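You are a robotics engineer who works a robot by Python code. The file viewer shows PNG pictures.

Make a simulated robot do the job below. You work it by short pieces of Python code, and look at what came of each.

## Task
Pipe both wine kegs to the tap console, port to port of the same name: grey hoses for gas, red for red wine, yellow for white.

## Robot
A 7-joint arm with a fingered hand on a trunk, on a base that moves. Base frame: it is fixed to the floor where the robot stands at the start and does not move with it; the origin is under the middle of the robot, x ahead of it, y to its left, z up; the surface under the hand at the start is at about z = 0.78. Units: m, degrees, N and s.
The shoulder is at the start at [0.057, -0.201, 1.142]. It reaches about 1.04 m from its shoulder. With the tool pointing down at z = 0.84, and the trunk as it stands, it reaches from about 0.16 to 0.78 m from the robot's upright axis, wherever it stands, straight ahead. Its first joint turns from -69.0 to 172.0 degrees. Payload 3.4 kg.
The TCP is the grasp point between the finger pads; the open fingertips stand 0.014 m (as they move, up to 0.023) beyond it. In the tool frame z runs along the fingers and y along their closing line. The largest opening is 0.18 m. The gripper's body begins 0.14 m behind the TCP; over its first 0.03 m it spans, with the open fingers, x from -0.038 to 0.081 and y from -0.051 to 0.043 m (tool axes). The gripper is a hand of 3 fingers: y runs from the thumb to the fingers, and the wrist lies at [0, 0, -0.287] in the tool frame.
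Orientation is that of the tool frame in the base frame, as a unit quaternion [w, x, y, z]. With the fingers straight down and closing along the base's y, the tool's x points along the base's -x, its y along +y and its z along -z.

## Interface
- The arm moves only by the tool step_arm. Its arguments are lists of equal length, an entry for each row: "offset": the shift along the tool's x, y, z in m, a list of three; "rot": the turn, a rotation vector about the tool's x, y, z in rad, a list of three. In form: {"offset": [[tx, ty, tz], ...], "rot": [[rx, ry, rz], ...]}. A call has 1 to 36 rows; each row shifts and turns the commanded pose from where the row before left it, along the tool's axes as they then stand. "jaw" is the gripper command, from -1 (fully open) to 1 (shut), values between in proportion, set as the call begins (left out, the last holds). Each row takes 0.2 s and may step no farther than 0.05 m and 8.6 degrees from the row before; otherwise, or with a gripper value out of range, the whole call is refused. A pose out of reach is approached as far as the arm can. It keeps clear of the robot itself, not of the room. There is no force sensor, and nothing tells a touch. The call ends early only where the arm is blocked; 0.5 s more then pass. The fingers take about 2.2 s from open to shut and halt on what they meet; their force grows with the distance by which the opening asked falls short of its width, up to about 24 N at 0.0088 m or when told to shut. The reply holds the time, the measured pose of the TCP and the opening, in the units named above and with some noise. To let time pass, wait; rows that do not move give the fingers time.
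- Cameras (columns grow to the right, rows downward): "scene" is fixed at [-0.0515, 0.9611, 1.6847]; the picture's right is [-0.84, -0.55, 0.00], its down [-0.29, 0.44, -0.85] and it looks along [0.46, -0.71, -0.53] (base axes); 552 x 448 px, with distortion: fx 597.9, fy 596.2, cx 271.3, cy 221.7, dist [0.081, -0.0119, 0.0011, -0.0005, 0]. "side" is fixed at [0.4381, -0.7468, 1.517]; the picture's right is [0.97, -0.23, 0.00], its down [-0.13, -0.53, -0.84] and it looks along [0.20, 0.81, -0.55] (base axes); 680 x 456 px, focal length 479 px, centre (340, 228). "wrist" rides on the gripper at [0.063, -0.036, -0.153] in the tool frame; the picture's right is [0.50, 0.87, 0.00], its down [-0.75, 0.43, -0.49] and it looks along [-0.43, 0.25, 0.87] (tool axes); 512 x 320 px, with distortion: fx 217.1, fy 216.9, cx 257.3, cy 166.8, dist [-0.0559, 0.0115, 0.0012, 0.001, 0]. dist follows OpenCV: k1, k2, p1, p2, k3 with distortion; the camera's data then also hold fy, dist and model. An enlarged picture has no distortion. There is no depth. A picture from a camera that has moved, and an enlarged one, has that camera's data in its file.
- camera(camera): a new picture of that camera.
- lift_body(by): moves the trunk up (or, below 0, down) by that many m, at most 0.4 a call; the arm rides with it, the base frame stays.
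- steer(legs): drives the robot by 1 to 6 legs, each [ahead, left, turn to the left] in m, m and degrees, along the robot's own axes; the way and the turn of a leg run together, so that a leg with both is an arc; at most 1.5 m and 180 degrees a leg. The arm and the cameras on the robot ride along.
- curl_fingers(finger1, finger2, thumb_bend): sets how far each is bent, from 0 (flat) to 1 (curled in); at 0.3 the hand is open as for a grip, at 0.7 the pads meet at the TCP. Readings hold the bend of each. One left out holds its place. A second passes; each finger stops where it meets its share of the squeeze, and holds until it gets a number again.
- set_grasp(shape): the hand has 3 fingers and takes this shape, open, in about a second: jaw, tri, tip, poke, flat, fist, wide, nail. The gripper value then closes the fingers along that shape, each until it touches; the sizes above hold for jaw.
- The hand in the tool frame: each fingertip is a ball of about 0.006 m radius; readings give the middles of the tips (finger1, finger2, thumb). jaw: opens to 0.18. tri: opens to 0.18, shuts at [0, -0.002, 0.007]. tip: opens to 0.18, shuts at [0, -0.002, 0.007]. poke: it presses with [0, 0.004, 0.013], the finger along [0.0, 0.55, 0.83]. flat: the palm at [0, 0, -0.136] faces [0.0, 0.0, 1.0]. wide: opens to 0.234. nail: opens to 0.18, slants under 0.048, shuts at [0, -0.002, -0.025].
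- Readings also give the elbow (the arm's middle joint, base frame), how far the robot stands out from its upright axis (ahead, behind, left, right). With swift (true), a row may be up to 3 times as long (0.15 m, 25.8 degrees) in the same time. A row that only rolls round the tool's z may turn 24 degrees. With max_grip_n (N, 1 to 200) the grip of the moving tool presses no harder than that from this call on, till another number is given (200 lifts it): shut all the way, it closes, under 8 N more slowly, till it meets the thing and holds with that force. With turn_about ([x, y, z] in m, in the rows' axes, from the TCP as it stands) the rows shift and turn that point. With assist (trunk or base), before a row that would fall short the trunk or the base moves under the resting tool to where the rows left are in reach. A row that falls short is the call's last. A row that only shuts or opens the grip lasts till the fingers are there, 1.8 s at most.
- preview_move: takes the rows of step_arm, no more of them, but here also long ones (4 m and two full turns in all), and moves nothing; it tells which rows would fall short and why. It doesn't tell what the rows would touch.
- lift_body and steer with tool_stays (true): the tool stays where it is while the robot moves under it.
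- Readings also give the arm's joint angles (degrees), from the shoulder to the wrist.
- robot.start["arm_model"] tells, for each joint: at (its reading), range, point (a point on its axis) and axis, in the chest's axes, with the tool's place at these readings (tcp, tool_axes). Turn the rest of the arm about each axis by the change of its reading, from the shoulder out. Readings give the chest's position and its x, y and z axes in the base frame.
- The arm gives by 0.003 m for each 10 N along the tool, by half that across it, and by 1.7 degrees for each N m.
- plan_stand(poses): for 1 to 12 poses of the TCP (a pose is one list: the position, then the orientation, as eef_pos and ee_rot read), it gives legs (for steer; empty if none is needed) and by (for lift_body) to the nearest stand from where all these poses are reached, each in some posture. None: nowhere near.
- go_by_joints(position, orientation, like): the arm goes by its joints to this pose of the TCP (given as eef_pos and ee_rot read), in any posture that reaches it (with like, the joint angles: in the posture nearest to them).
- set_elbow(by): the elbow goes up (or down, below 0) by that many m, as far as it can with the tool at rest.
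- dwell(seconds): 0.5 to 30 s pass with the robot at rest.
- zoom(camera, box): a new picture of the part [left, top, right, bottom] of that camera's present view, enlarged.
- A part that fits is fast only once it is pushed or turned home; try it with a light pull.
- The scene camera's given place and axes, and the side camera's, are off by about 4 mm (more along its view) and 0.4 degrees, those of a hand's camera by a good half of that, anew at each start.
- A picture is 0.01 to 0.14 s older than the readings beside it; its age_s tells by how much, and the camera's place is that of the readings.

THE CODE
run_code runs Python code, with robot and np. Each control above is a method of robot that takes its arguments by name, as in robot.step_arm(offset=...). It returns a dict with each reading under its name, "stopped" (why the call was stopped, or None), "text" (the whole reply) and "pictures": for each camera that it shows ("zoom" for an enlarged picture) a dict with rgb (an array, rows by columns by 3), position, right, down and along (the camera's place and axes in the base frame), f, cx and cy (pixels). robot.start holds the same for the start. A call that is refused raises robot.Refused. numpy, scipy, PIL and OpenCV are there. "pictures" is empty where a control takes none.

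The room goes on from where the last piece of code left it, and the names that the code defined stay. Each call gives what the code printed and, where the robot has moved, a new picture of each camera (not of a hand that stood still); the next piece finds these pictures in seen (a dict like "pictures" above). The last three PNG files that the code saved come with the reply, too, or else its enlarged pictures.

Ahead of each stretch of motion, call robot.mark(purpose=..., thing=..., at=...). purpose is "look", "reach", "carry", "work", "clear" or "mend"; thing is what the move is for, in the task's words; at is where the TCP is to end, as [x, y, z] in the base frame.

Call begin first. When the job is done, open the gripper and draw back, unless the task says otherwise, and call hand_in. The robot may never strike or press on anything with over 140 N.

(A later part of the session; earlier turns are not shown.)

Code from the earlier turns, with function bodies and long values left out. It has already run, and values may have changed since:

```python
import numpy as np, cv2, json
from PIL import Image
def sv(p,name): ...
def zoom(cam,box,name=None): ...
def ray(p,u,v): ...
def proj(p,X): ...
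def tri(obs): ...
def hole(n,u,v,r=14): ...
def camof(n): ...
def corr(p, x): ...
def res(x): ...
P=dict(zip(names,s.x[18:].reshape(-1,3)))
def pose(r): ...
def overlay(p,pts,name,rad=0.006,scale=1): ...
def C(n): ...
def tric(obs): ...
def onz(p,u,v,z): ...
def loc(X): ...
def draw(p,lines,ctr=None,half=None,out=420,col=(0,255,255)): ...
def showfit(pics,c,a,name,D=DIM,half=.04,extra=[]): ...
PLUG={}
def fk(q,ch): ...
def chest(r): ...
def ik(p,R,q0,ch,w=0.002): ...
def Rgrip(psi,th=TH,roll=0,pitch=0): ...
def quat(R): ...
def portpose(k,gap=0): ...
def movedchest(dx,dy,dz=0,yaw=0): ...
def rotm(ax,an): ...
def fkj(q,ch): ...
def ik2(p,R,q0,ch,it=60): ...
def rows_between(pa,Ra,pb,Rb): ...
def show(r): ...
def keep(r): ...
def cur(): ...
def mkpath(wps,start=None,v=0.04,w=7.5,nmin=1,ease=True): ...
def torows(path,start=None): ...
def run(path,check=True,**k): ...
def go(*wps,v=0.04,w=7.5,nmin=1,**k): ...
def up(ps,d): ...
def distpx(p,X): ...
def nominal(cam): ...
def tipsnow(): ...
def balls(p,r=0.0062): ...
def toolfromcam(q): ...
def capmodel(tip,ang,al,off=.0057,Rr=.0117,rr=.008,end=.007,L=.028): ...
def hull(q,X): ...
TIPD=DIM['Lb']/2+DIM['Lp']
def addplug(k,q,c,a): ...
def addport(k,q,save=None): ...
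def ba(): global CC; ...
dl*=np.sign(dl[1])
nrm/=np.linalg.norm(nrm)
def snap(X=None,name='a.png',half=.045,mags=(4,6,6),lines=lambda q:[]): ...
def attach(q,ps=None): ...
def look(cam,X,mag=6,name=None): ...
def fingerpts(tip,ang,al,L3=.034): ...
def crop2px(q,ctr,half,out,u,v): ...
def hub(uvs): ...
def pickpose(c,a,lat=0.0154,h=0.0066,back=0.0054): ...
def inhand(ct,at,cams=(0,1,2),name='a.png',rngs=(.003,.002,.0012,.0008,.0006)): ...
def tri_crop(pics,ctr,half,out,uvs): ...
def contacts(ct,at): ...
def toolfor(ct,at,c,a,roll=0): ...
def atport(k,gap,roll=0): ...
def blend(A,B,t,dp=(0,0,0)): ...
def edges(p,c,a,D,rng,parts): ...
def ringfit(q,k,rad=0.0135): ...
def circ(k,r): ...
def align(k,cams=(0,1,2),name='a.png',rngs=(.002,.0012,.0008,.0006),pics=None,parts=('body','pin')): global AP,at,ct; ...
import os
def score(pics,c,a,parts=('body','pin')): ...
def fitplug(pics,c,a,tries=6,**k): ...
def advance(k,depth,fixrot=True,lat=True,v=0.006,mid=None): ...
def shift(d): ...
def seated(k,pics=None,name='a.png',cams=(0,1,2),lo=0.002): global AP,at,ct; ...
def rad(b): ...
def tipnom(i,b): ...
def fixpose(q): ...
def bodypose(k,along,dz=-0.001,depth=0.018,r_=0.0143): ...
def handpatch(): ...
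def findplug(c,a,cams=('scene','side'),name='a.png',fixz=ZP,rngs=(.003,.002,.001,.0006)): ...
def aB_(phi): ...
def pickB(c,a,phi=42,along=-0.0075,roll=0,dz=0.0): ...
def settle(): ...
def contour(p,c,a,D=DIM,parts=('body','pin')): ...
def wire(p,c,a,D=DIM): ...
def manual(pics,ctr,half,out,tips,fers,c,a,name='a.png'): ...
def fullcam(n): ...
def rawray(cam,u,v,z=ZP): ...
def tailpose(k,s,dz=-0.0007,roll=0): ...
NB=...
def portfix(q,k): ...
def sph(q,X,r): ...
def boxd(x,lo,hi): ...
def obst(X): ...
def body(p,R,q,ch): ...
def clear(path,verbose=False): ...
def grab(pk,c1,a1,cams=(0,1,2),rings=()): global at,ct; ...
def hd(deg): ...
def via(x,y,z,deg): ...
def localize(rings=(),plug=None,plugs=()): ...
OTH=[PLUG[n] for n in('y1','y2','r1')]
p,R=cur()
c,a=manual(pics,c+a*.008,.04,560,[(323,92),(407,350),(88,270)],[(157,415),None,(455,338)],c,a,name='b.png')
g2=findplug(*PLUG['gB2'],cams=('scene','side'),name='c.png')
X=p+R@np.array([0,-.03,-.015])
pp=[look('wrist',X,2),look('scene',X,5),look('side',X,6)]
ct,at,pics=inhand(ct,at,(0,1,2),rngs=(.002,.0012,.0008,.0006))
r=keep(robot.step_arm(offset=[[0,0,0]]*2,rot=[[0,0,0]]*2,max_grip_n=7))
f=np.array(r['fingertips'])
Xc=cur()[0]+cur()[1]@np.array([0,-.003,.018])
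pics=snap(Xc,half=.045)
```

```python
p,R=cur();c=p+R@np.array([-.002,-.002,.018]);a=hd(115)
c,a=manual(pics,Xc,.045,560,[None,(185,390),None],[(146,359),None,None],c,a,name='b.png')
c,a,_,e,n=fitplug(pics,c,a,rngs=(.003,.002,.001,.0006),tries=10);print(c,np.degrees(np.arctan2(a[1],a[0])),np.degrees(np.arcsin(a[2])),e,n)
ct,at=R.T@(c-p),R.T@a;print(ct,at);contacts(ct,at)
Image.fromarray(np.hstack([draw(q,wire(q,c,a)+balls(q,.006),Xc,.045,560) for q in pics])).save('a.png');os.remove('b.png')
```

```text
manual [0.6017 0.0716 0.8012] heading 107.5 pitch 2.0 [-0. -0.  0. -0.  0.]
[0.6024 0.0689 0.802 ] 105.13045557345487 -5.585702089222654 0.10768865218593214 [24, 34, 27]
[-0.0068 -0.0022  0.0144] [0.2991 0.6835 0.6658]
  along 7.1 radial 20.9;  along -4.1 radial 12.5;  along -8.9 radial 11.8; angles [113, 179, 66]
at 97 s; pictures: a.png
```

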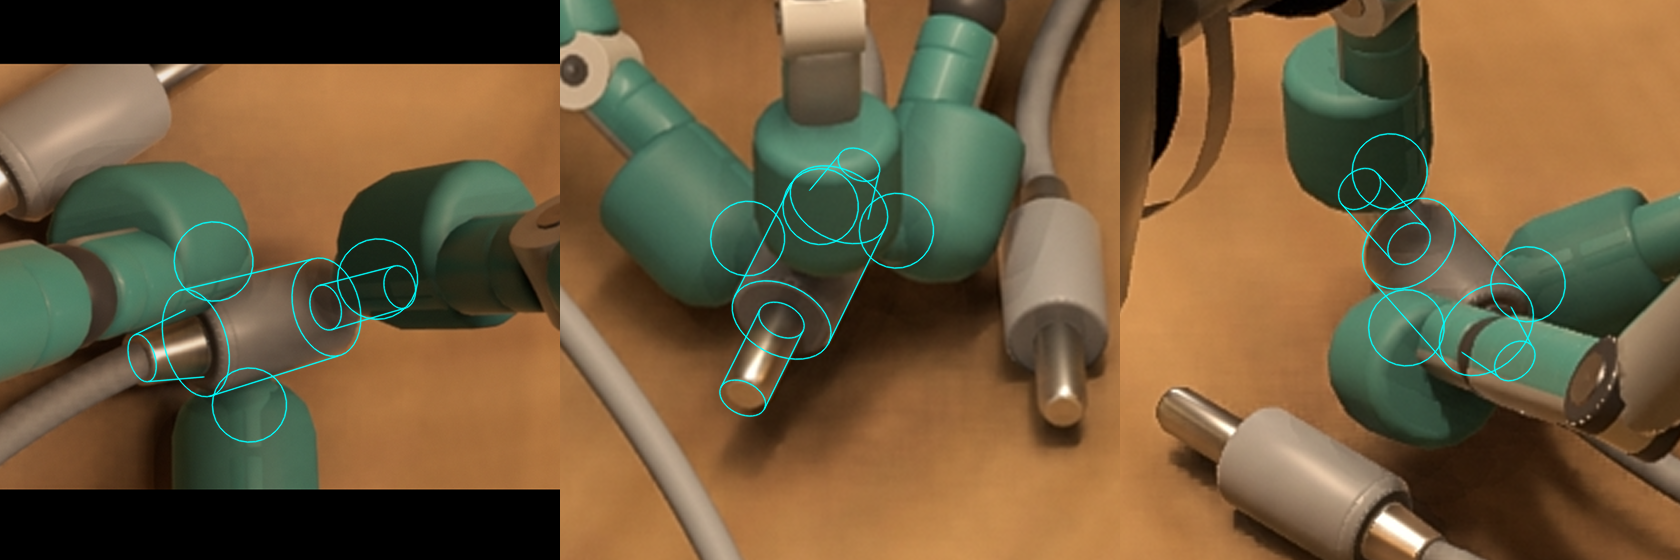

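```python
k='k_wg';tg=atport(k,0.014)
path=mkpath([via(.595,.05,.84,100),via(.595,-.03,.875,88),via(.625,-.18,.90,50),via(.715,-.298,.89,14),tg],v=.028,w=6)
clear(path)
r=run(path);show(r)
localize([k]+NB[k]);c,a=align(k,rngs=(.003,.002,.001,.0006));contacts(ct,at)
```

```text
min clearance (0.033, 'J2_0', 'keg-1') at row 22 of 23 last (0.033, 'J2_0', 'keg-1') lowest arm part 0.117 q end [ 75.  73. -69.  93.  73. -49.  39.]
23 rows; err mm [ 0.3 -2.5 -1. ] deg [-0.   -0.29  0.04] stopped None
{'stopped': None, 'time_s': 102.7, 'eef_pos': [0.7612, -0.3013, 0.8888], 'grip_width': 0.0095, 'bend': [0.67, 0.65, 0.69], 'fingertips': [[0.0116, 0.0074, 0.0069], [-0.0187, 0.0002, 0.0086], [0.0003, -0.0147, 0.0107]], 'joint angles': [76.2, 73.3, -71.4, 93.8, 72.8, -48.1, 40.0], 'elbow': [0.1981, -0.3458, 1.1057], 'robot x, y, heading': [0.0077, 0.2167, -0.2]}
localize ['k_ww'] shift mm [0.9 0.6 0.6] sd [0.7 0.5 0.5] deg [-0.02 -0.03  0.06] cost 1.1
tip: depth -13.4 left -2.26 up -0.80 mm; yaw -0.3 pitch -0.2 res 0.069 [23, 27, 42] in tool [-0.0071 -0.0021  0.0146] [0.2904 0.6801 0.6732]
  along 6.7 radial 21.3;  along -5.8 radial 12.0;  along -9.0 radial 12.1; angles [115, 180, 65]
at 103 s; pictures: scene, wrist, side, a.png
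```

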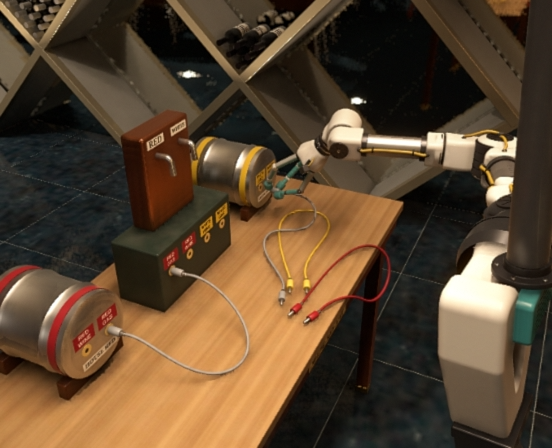

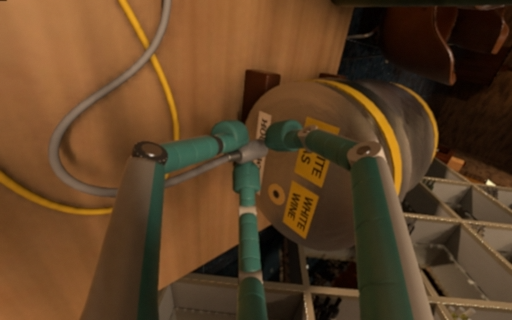

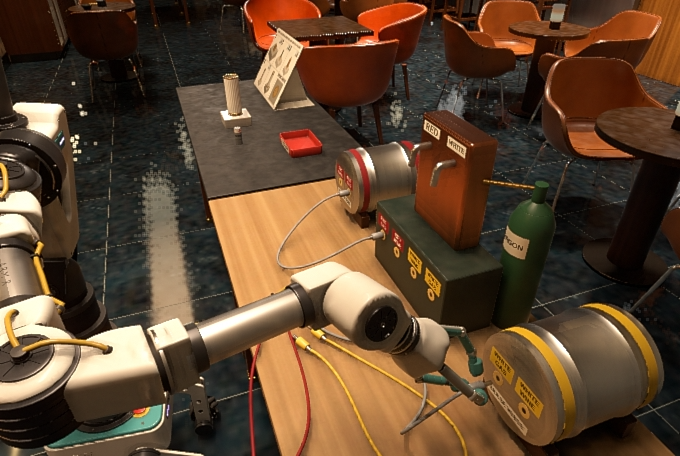

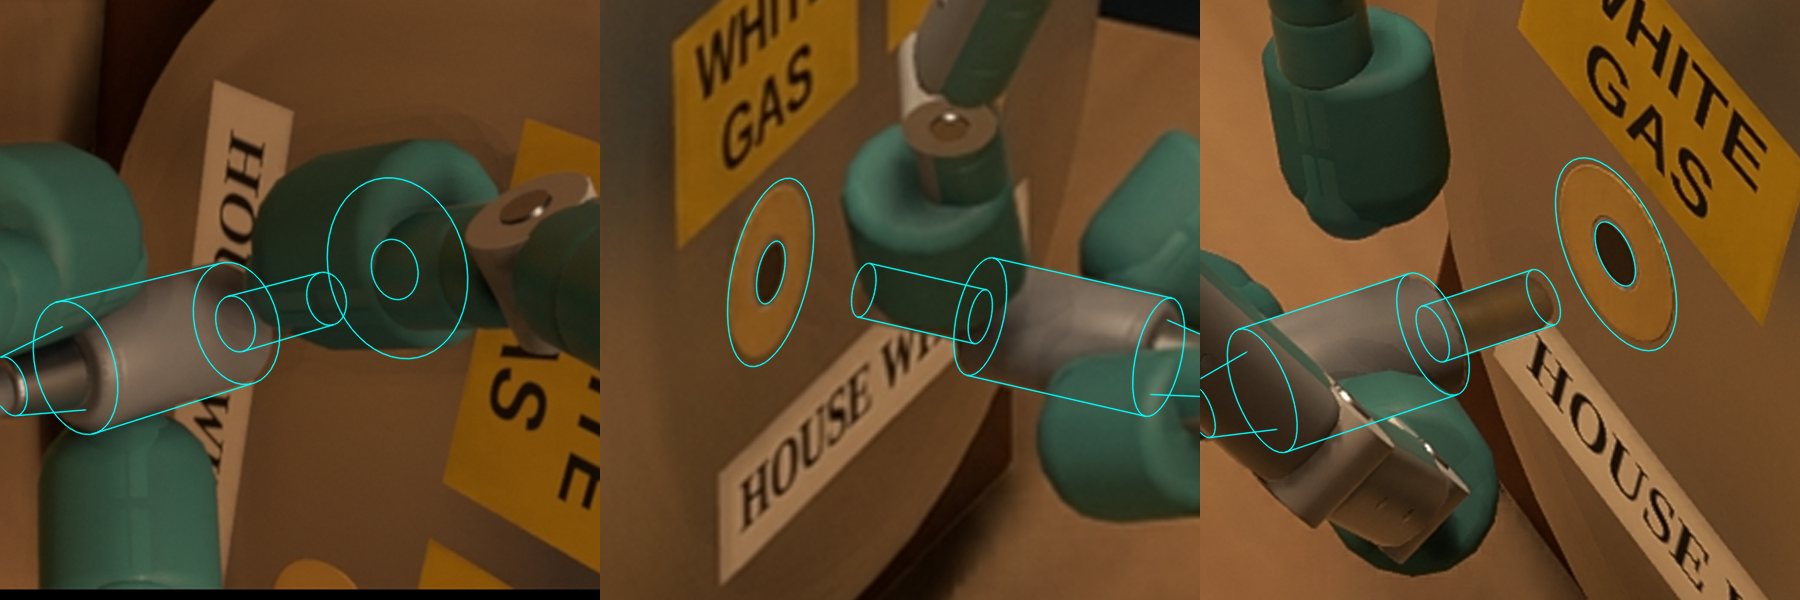

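```python
robot.mark(purpose='work',thing='push grey plug into white keg WHITE GAS',at=list(map(float,advance(k,.010)[0])))
r=go(advance(k,-0.002),v=0.005)
localize(NB[k]);c,a=align(k,rngs=(.0015,.001,.0007,.0006));contacts(ct,at)
```

```text
4 rows; err mm [-2.1  0.5  1.2] deg [-0.07  0.26 -0.18] stopped None
localize ['k_ww'] shift mm [0.3 0.2 0.3] sd [0.7 0.6 0.5] deg [-0.01 -0.01  0.02] cost 0.2
tip: depth -3.3 left -0.49 up 0.63 mm; yaw -0.8 pitch 0.8 res 0.08 [25, 27, 42] in tool [-0.0073 -0.0022  0.0154] [0.2845 0.6961 0.6592]
  along 6.4 radial 21.9;  along -6.1 radial 12.1;  along -9.6 radial 12.0; angles [111, 173, 62]
at 104 s; pictures: scene, wrist, side, a.png
```

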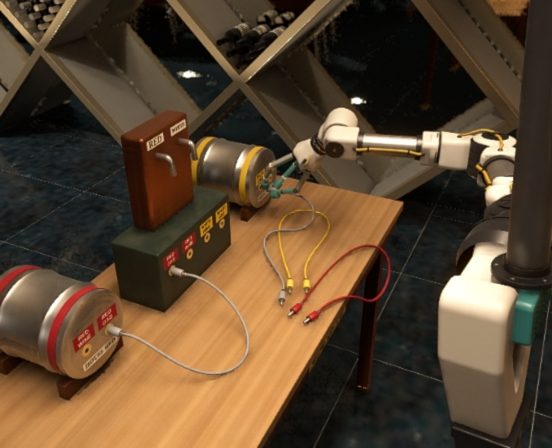

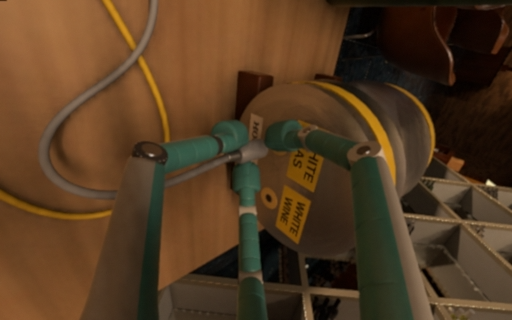

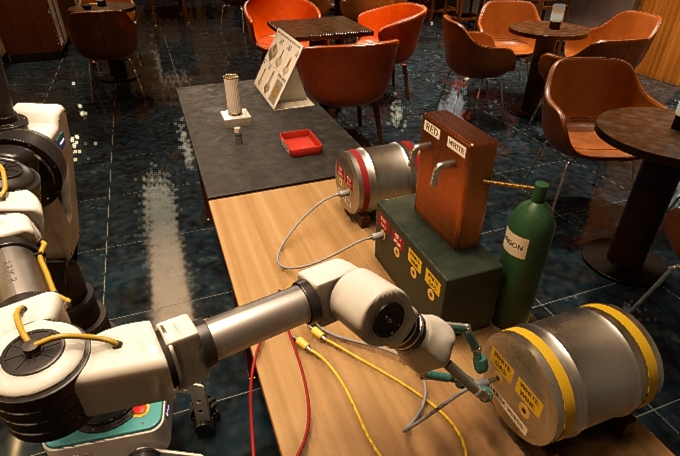

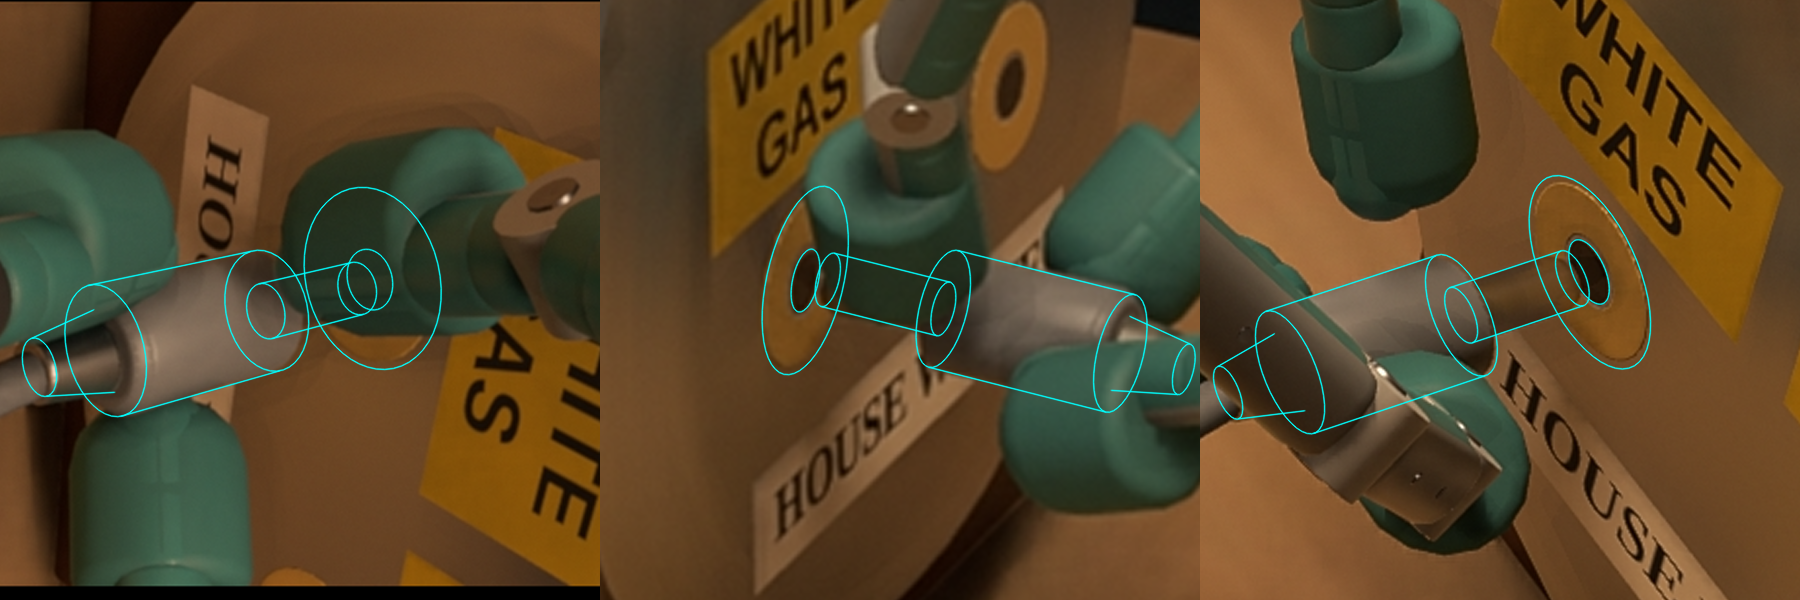

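```python
r=go(shift(nrm*0.015+dl*.0003+[0,0,-.0003]),v=0.005);show(r)
localize(NB[k]);x=seated(k);contacts(ct,at)
```

```text
5 rows; err mm [-1.9  0.7 -0.7] deg [ 0.02  0.26 -0.17] stopped None
{'stopped': None, 'time_s': 105.2, 'eef_pos': [0.7838, -0.2942, 0.8898], 'grip_width': 0.0095, 'bend': [0.67, 0.65, 0.69], 'fingertips': [[0.0116, 0.0074, 0.0069], [-0.0215, -0.0029, 0.0082], [0.0003, -0.0147, 0.0107]], 'joint angles': [79.4, 69.6, -73.8, 89.4, 73.3, -48.8, 39.0], 'elbow': [0.2243, -0.3346, 1.1025], 'robot x, y, heading': [0.0076, 0.2167, -0.2]}
localize ['k_ww'] shift mm [ 0.2 -0.6  0.9] sd [0.6 0.6 0.6] deg [-0.05 -0.02 -0.  ] cost 0.9
depth 6.9 mm (home 18) yaw -2.1 pitch 3.0 score 63.4
  along 10.5 radial 21.8;  along -5.4 radial 13.6;  along -6.3 radial 11.3; angles [119, 178, 59]
at 105 s; pictures: scene, wrist, side, a.png
```

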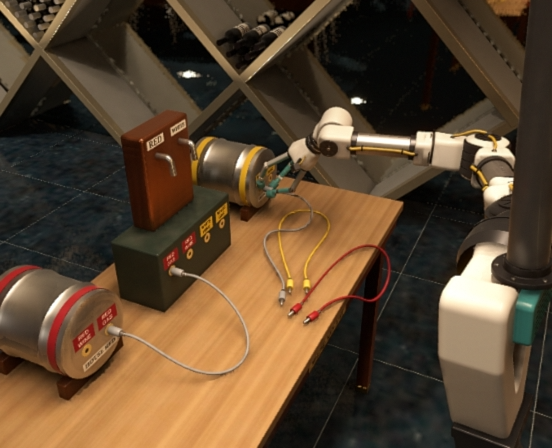

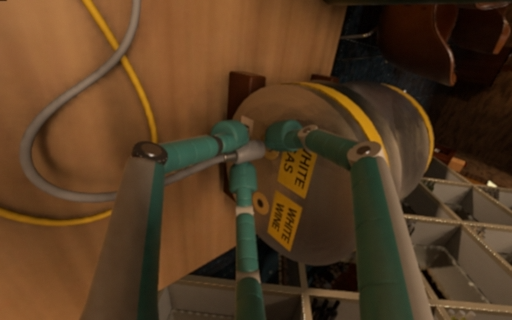

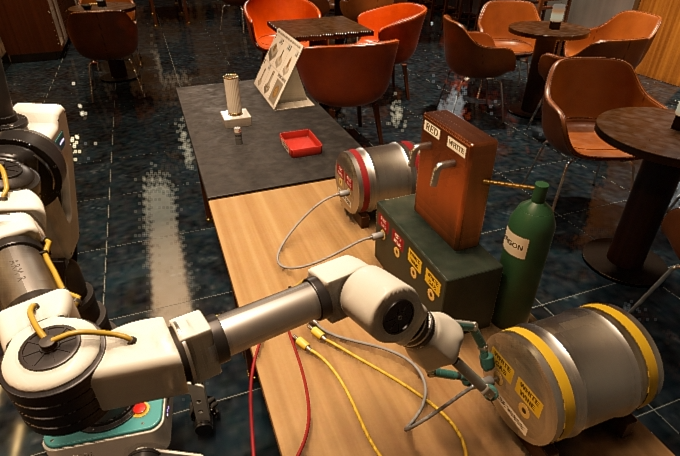

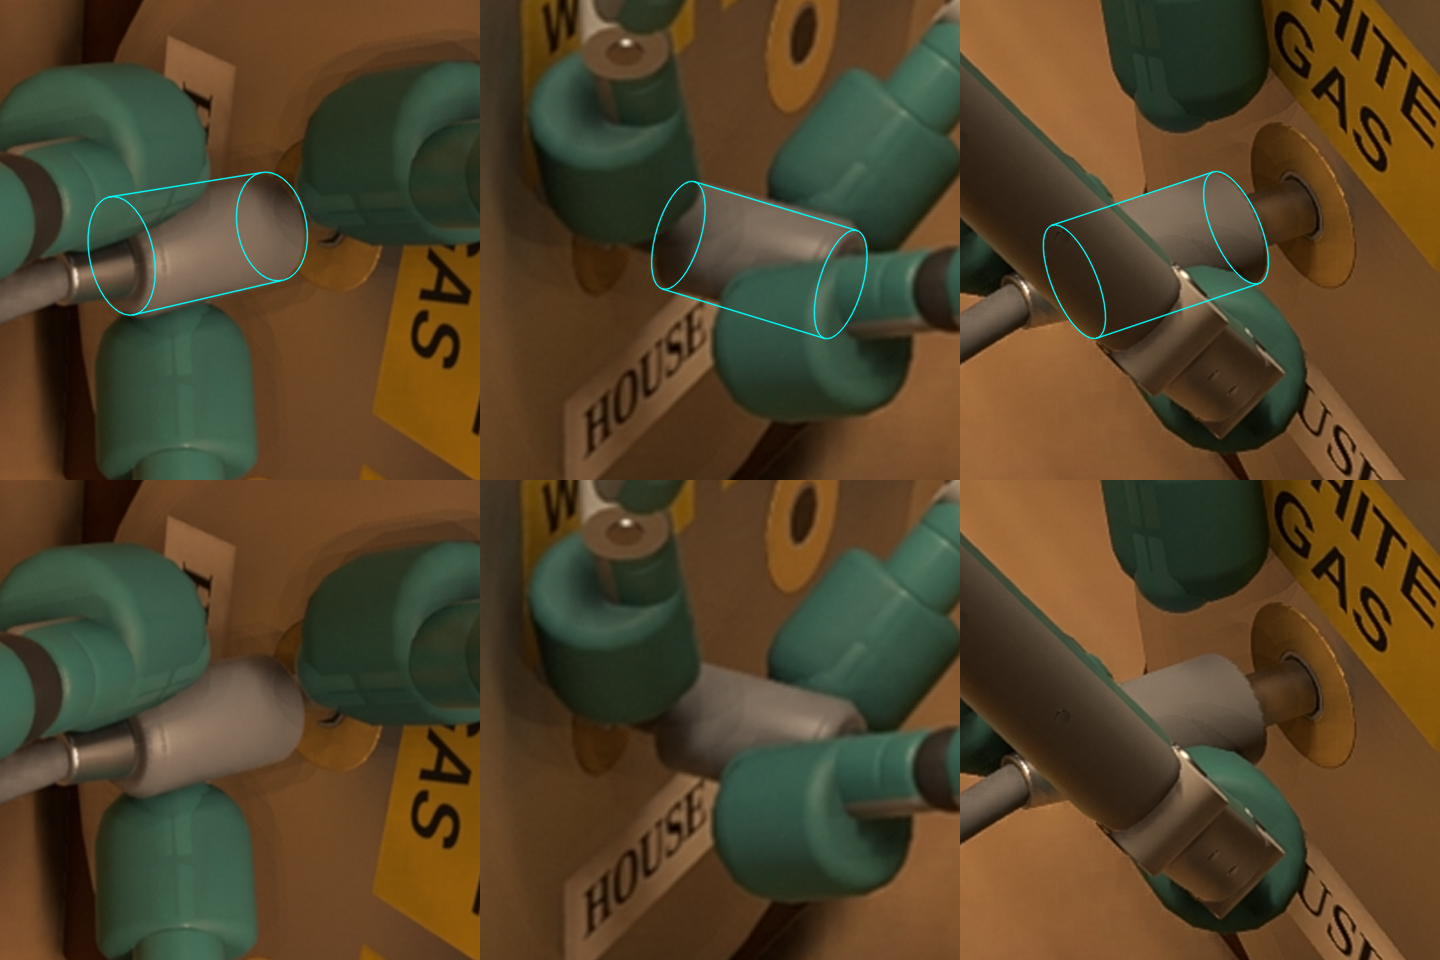

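```python
r=run([cur()]+mkpath([shift(nrm*0.005+[0,0,.0005])],v=.003),max_grip_n=13);show(r)
localize(NB[k]);x=seated(k);contacts(ct,at)
```

```text
4 rows; err mm [-1.  -0.1  1.3] deg [0.05 0.02 0.  ] stopped None
{'stopped': None, 'time_s': 106.4, 'eef_pos': [0.7886, -0.2943, 0.8917], 'grip_width': 0.0094, 'bend': [0.67, 0.65, 0.69], 'fingertips': [[0.0116, 0.0074, 0.0069], [-0.0215, -0.0029, 0.0082], [0.0003, -0.0147, 0.0107]], 'joint angles': [79.7, 68.8, -73.7, 88.3, 73.5, -49.1, 38.5], 'elbow': [0.227, -0.3352, 1.1012], 'robot x, y, heading': [0.0076, 0.2167, -0.2]}
localize ['k_ww'] shift mm [0.7 0.5 0.4] sd [0.6 0.6 0.6] deg [-0.01 -0.01  0.04] cost 0.7
depth 11.4 mm (home 18) yaw -1.5 pitch 2.1 score 68.3
  along 10.7 radial 22.8;  along -5.2 radial 13.3;  along -5.9 radial 11.7; angles [115, 171, 56]
at 106 s; pictures: scene, wrist, side, a.png
```

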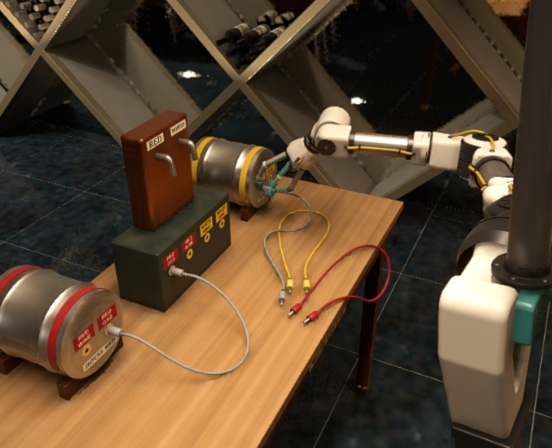

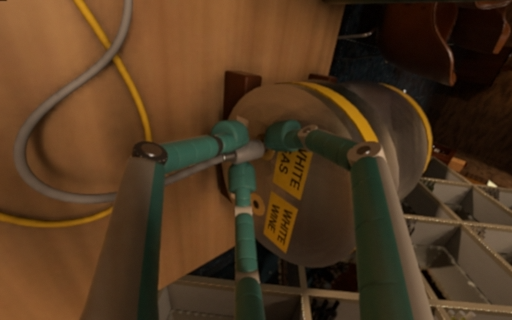

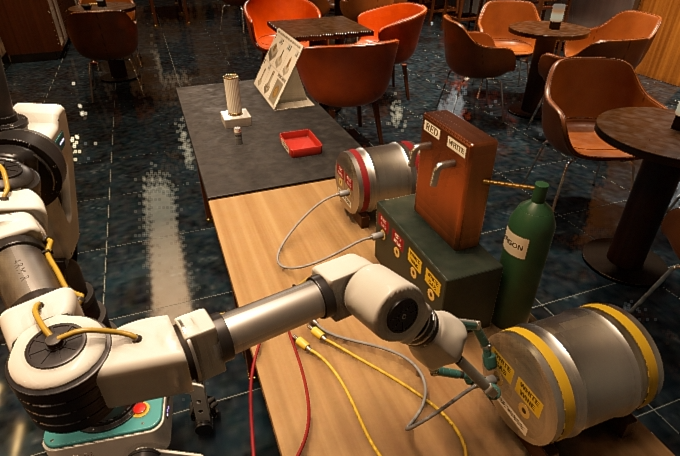

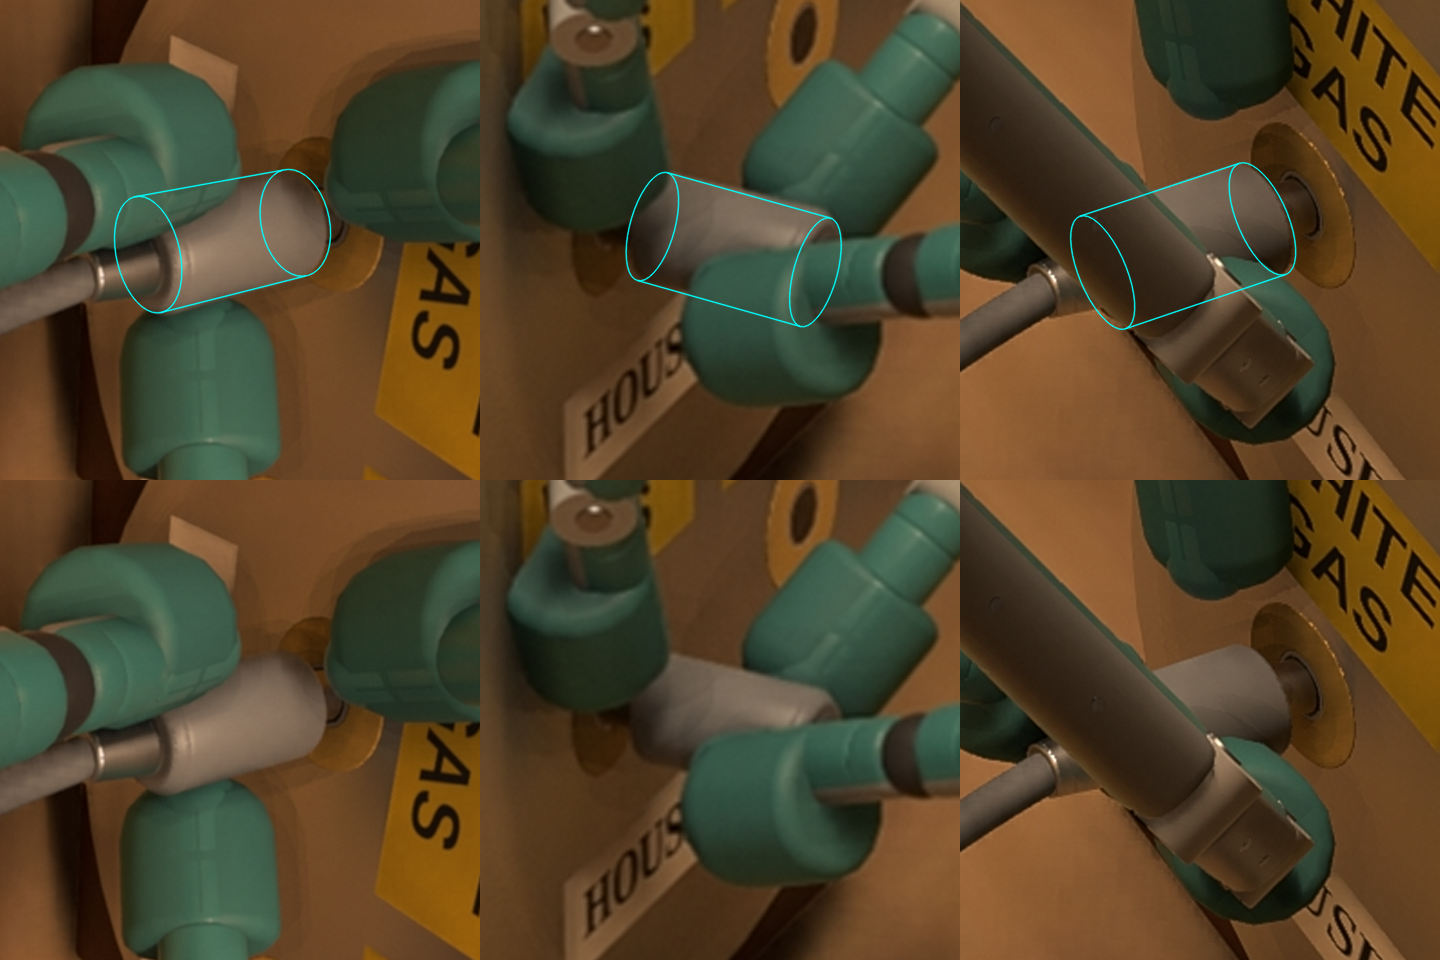

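```python
def tipgap(path,k,depth,bends):
    c=P[k]+nrm*(depth-TIPD);out=[]
    for p,R in path:
        g=[]
        for i,b in enumerate(bends):
            d=p+R@tipnom(i,b)-c;al=d@nrm;ra=np.linalg.norm(d-nrm*al)
            g.append(min(np.hypot(max(abs(al)-.0138,0),max(ra-.0075,0)),(ra-.003) if al<0 else 1)-.006)
        out.append(np.round(np.array(g)*1000).astype(int).tolist())
    print('tip gaps mm',out)
def totail(k,depth,bends=(0.67,0.63,0.63),lag=0.0015):
    s0=0.0182-depth+0.0276+0.009;tg=tailpose(k,s0,dz=0.0005)
    path=mkpath([blend(cur(),tg,.5,-nrm*.002+[0,0,.002]),tg],v=.008,w=7);tipgap(path,k,depth,bends);return path
robot.mark(purpose='work',thing='press grey plug home in white keg WHITE GAS',at=list(map(float,tailpose(k,.032)[0])))
dep=x[0]
r=keep(robot.curl_fingers(finger2=0.63,thumb_bend=0.63));show(r)
localize(NB[k]);path=totail(k,dep)
```

```text
{'stopped': None, 'time_s': 107.6, 'eef_pos': [0.791, -0.2929, 0.8902], 'grip_width': 0.0163, 'bend': [0.67, 0.63, 0.63], 'fingertips': [[0.0116, 0.0074, 0.0069], [-0.0202, 0.0099, 0.0077], [-0.0007, -0.0214, 0.0061]], 'joint angles': [79.6, 68.7, -73.7, 88.3, 73.4, -48.8, 38.6], 'elbow': [0.2279, -0.3309, 1.1012], 'robot x, y, heading': [0.0076, 0.2167, -0.2]}
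localize [] shift mm [0. 0. 0.] sd [0.9 0.9 0.9] deg [0. 0. 0.] cost 0.0
tip gaps mm [[8, 5, 3], [7, 5, 5], [6, 5, 7], [5, 5, 9], [3, 8, 11], [2, 10, 11], [1, 10, 11]]
at 108 s; pictures: scene, wrist, side, 410_zoom.png
```

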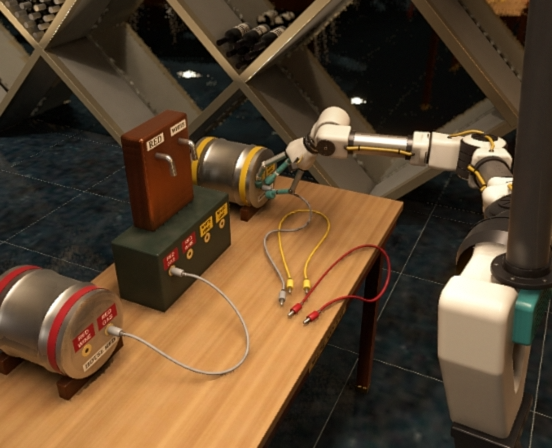

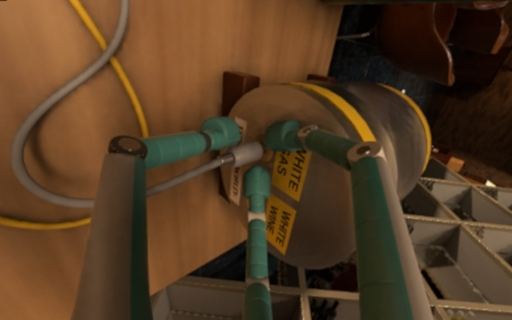

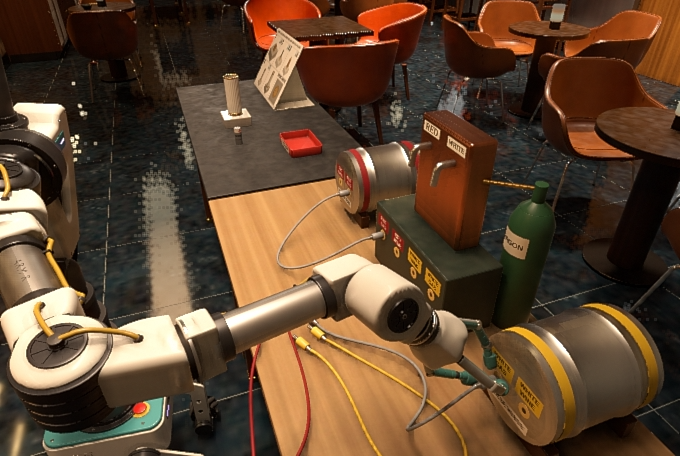

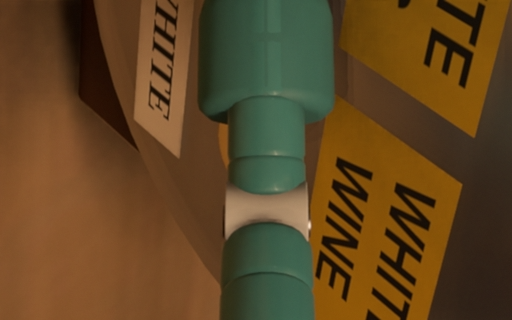

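```python
def closetail(k):
    r=keep(robot.curl_fingers(finger1=0.65,finger2=0.70,thumb_bend=0.70));print(r['bend'],r['fingertips'])
    localize([k]+NB[k]);T=tipsnow();m=(T[1]+T[2])/2-P[k];print('tips mid: behind ring %.1f left %.1f up %.1f'%(-m@nrm*1000,m@dl*1000,m[2]*1000));return m
r=run(path);m=closetail(k);x=seated(k,lo=.008)
```

```text
7 rows; err mm [ 1.  -1.   0.3] deg [0.14 0.14 0.49] stopped None
[0.65, 0.68, 0.7] [[0.0155, 0.0091, 0.0072], [-0.0083, 0.0067, 0.0079], [0.0, -0.0079, 0.0084]]
localize ['k_ww'] shift mm [ 0.5 -0.7  1.1] sd [0.7 0.5 0.6] deg [-0.04 -0.04 -0.01] cost 1.3
tips mid: behind ring 43.2 left -0.9 up 1.5
depth 12.1 mm (home 18) yaw 0.2 pitch -1.7 score 59.3
at 111 s; pictures: scene, wrist, side, a.png
```

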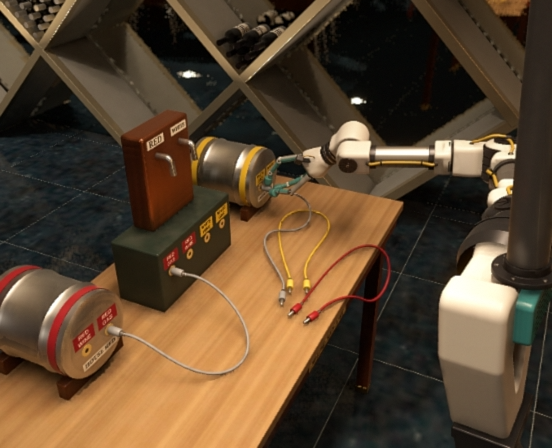

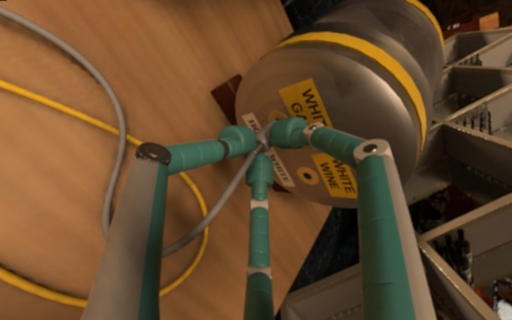

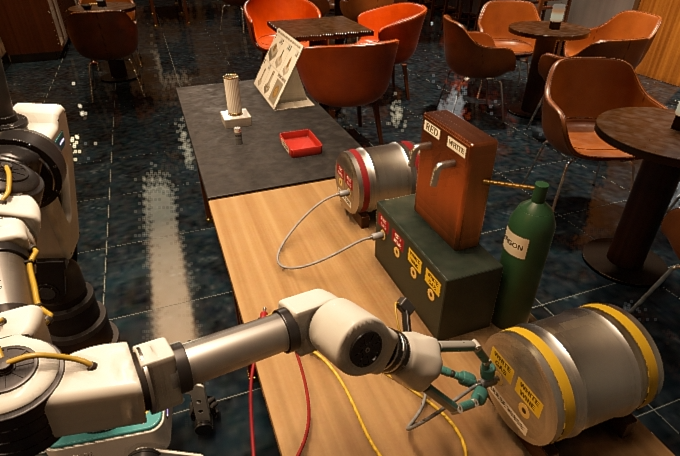

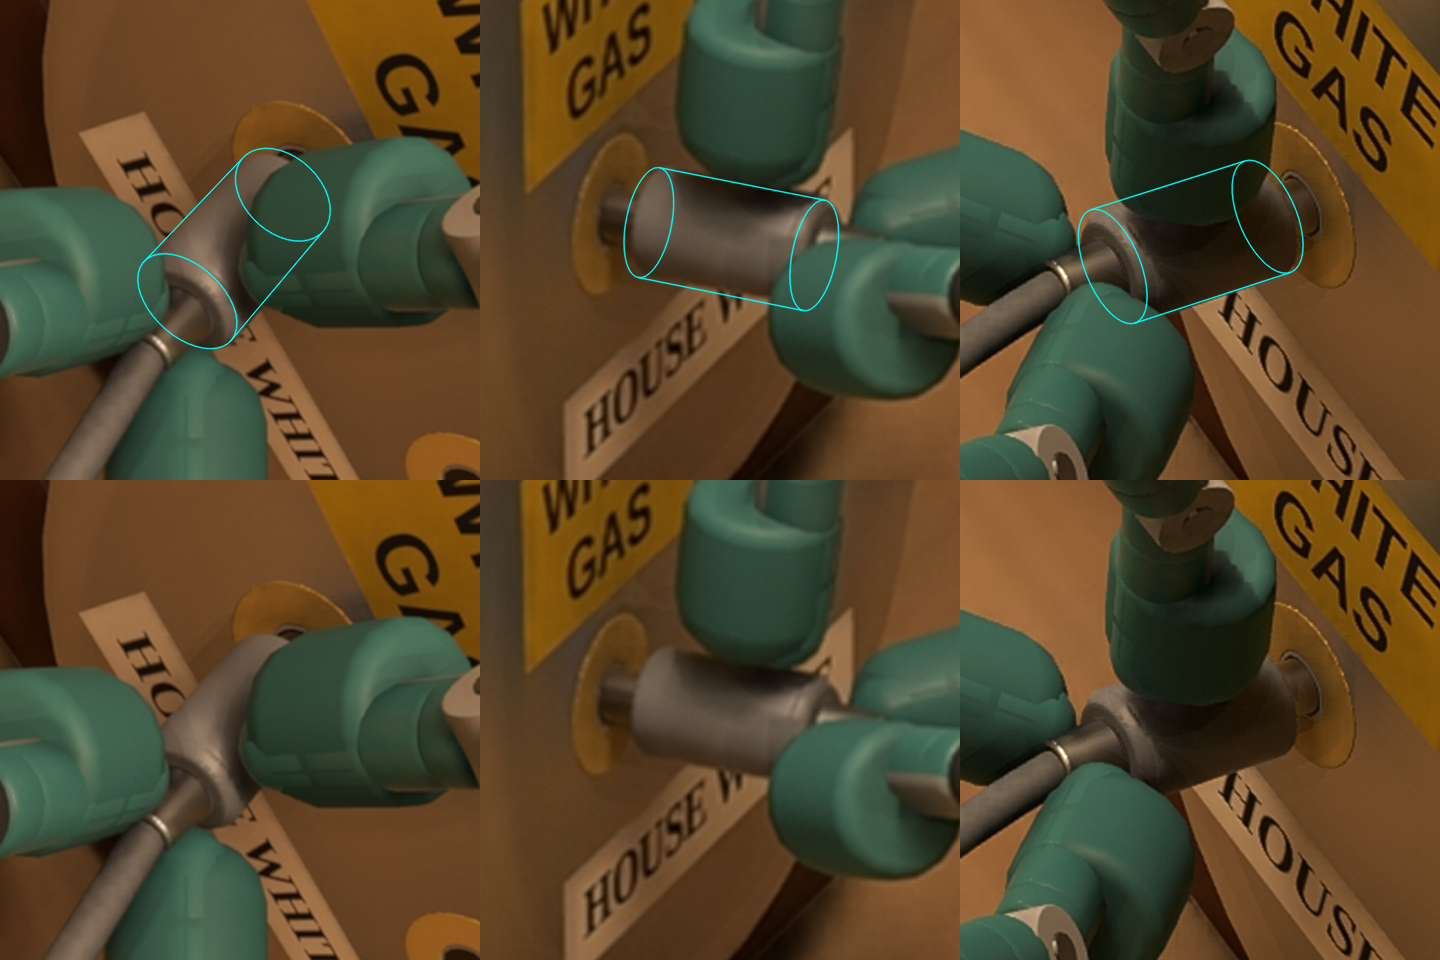

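```python
def presshome(k,m,over=0.005):
    d=-m@nrm-0.0322+over
    r=go(shift(nrm*d-dl*(m@dl)*.6+[0,0,(0.0007-m[2])*.6]),v=0.004,max_grip_n=200);print(r['bend'],r['fingertips'])
    localize(NB[k]);x=seated(k,lo=.013);contacts(ct,at);return x
x=presshome(k,m)
```

```text
6 rows; err mm [-2.7 -1.2  0.1] deg [-0.11  0.25 -0.09] stopped None
[0.65, 0.72, 0.7] [[0.0162, 0.0088, 0.0077], [0.005, 0.01, 0.005], [-0.0002, -0.0092, 0.0089]]
localize ['k_ww'] shift mm [0.7 0.6 0.3] sd [0.6 0.5 0.6] deg [-0.01 -0.01  0.04] cost 0.7
depth 19.2 mm (home 18) yaw 1.8 pitch 3.6 score 44.3
  along -0.8 radial 19.5;  along -9.3 radial 14.8;  along -15.9 radial 11.4; angles [22, 93, 71]
at 113 s; pictures: scene, wrist, side, a.png
```

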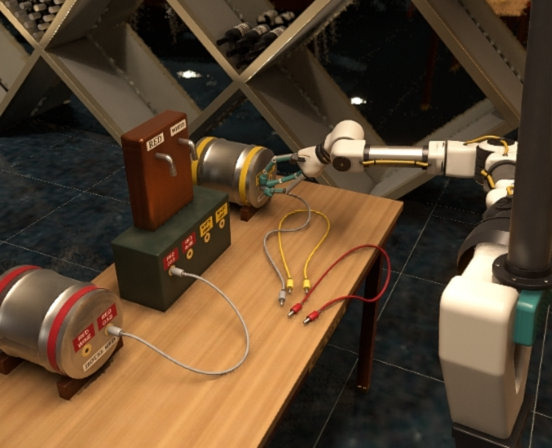

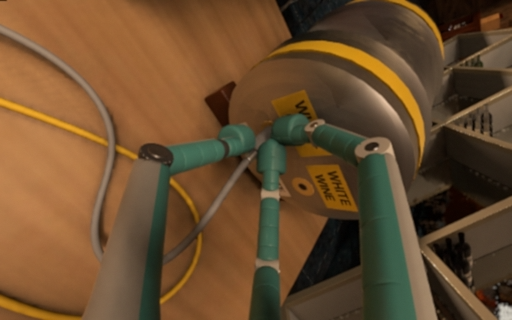

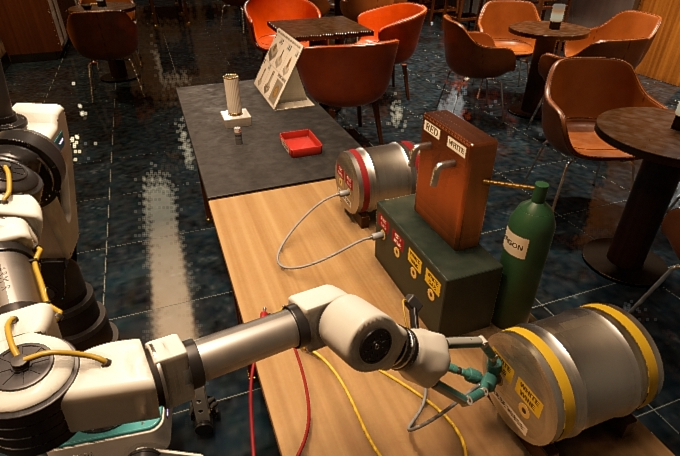

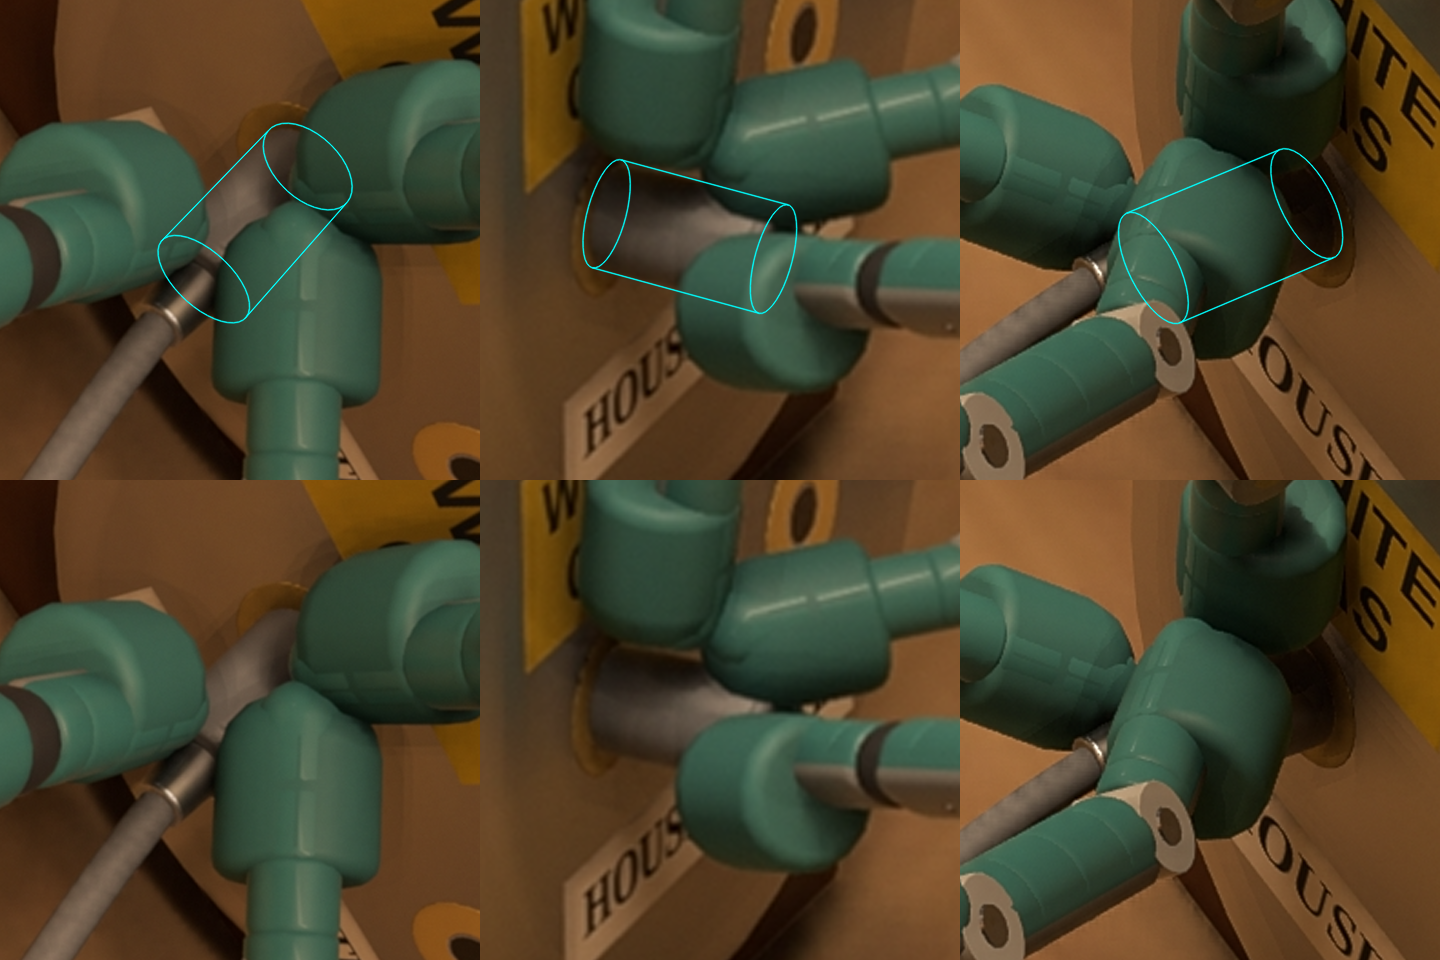

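```python
r=keep(robot.curl_fingers(finger1=0.65,finger2=0.635,thumb_bend=0.635));show(r)
localize(NB[k]);x=seated(k,lo=.013);contacts(ct,at)
```

```text
{'stopped': None, 'time_s': 114.1, 'eef_pos': [0.7809, -0.2968, 0.8891], 'grip_width': 0.0223, 'bend': [0.65, 0.71, 0.63], 'fingertips': [[0.0162, 0.0088, 0.0077], [-0.0034, 0.0031, 0.0016], [-0.0001, -0.0251, 0.009]], 'joint angles': [70.9, 73.5, -69.8, 93.2, 68.4, -36.8, 78.3], 'elbow': [0.1955, -0.3436, 1.0932], 'robot x, y, heading': [0.0075, 0.2167, -0.2]}
localize ['k_ww'] shift mm [ 0.1 -0.3  0.3] sd [0.6 0.5 0.6] deg [-0.02 -0.01 -0.  ] cost 0.1
depth 18.4 mm (home 18) yaw 2.2 pitch 2.2 score 61.0
  along 0.1 radial 23.4;  along -17.9 radial 12.2;  along -19.2 radial 27.7; angles [7, 85, 78]
at 114 s; pictures: scene, wrist, side, a.png
```

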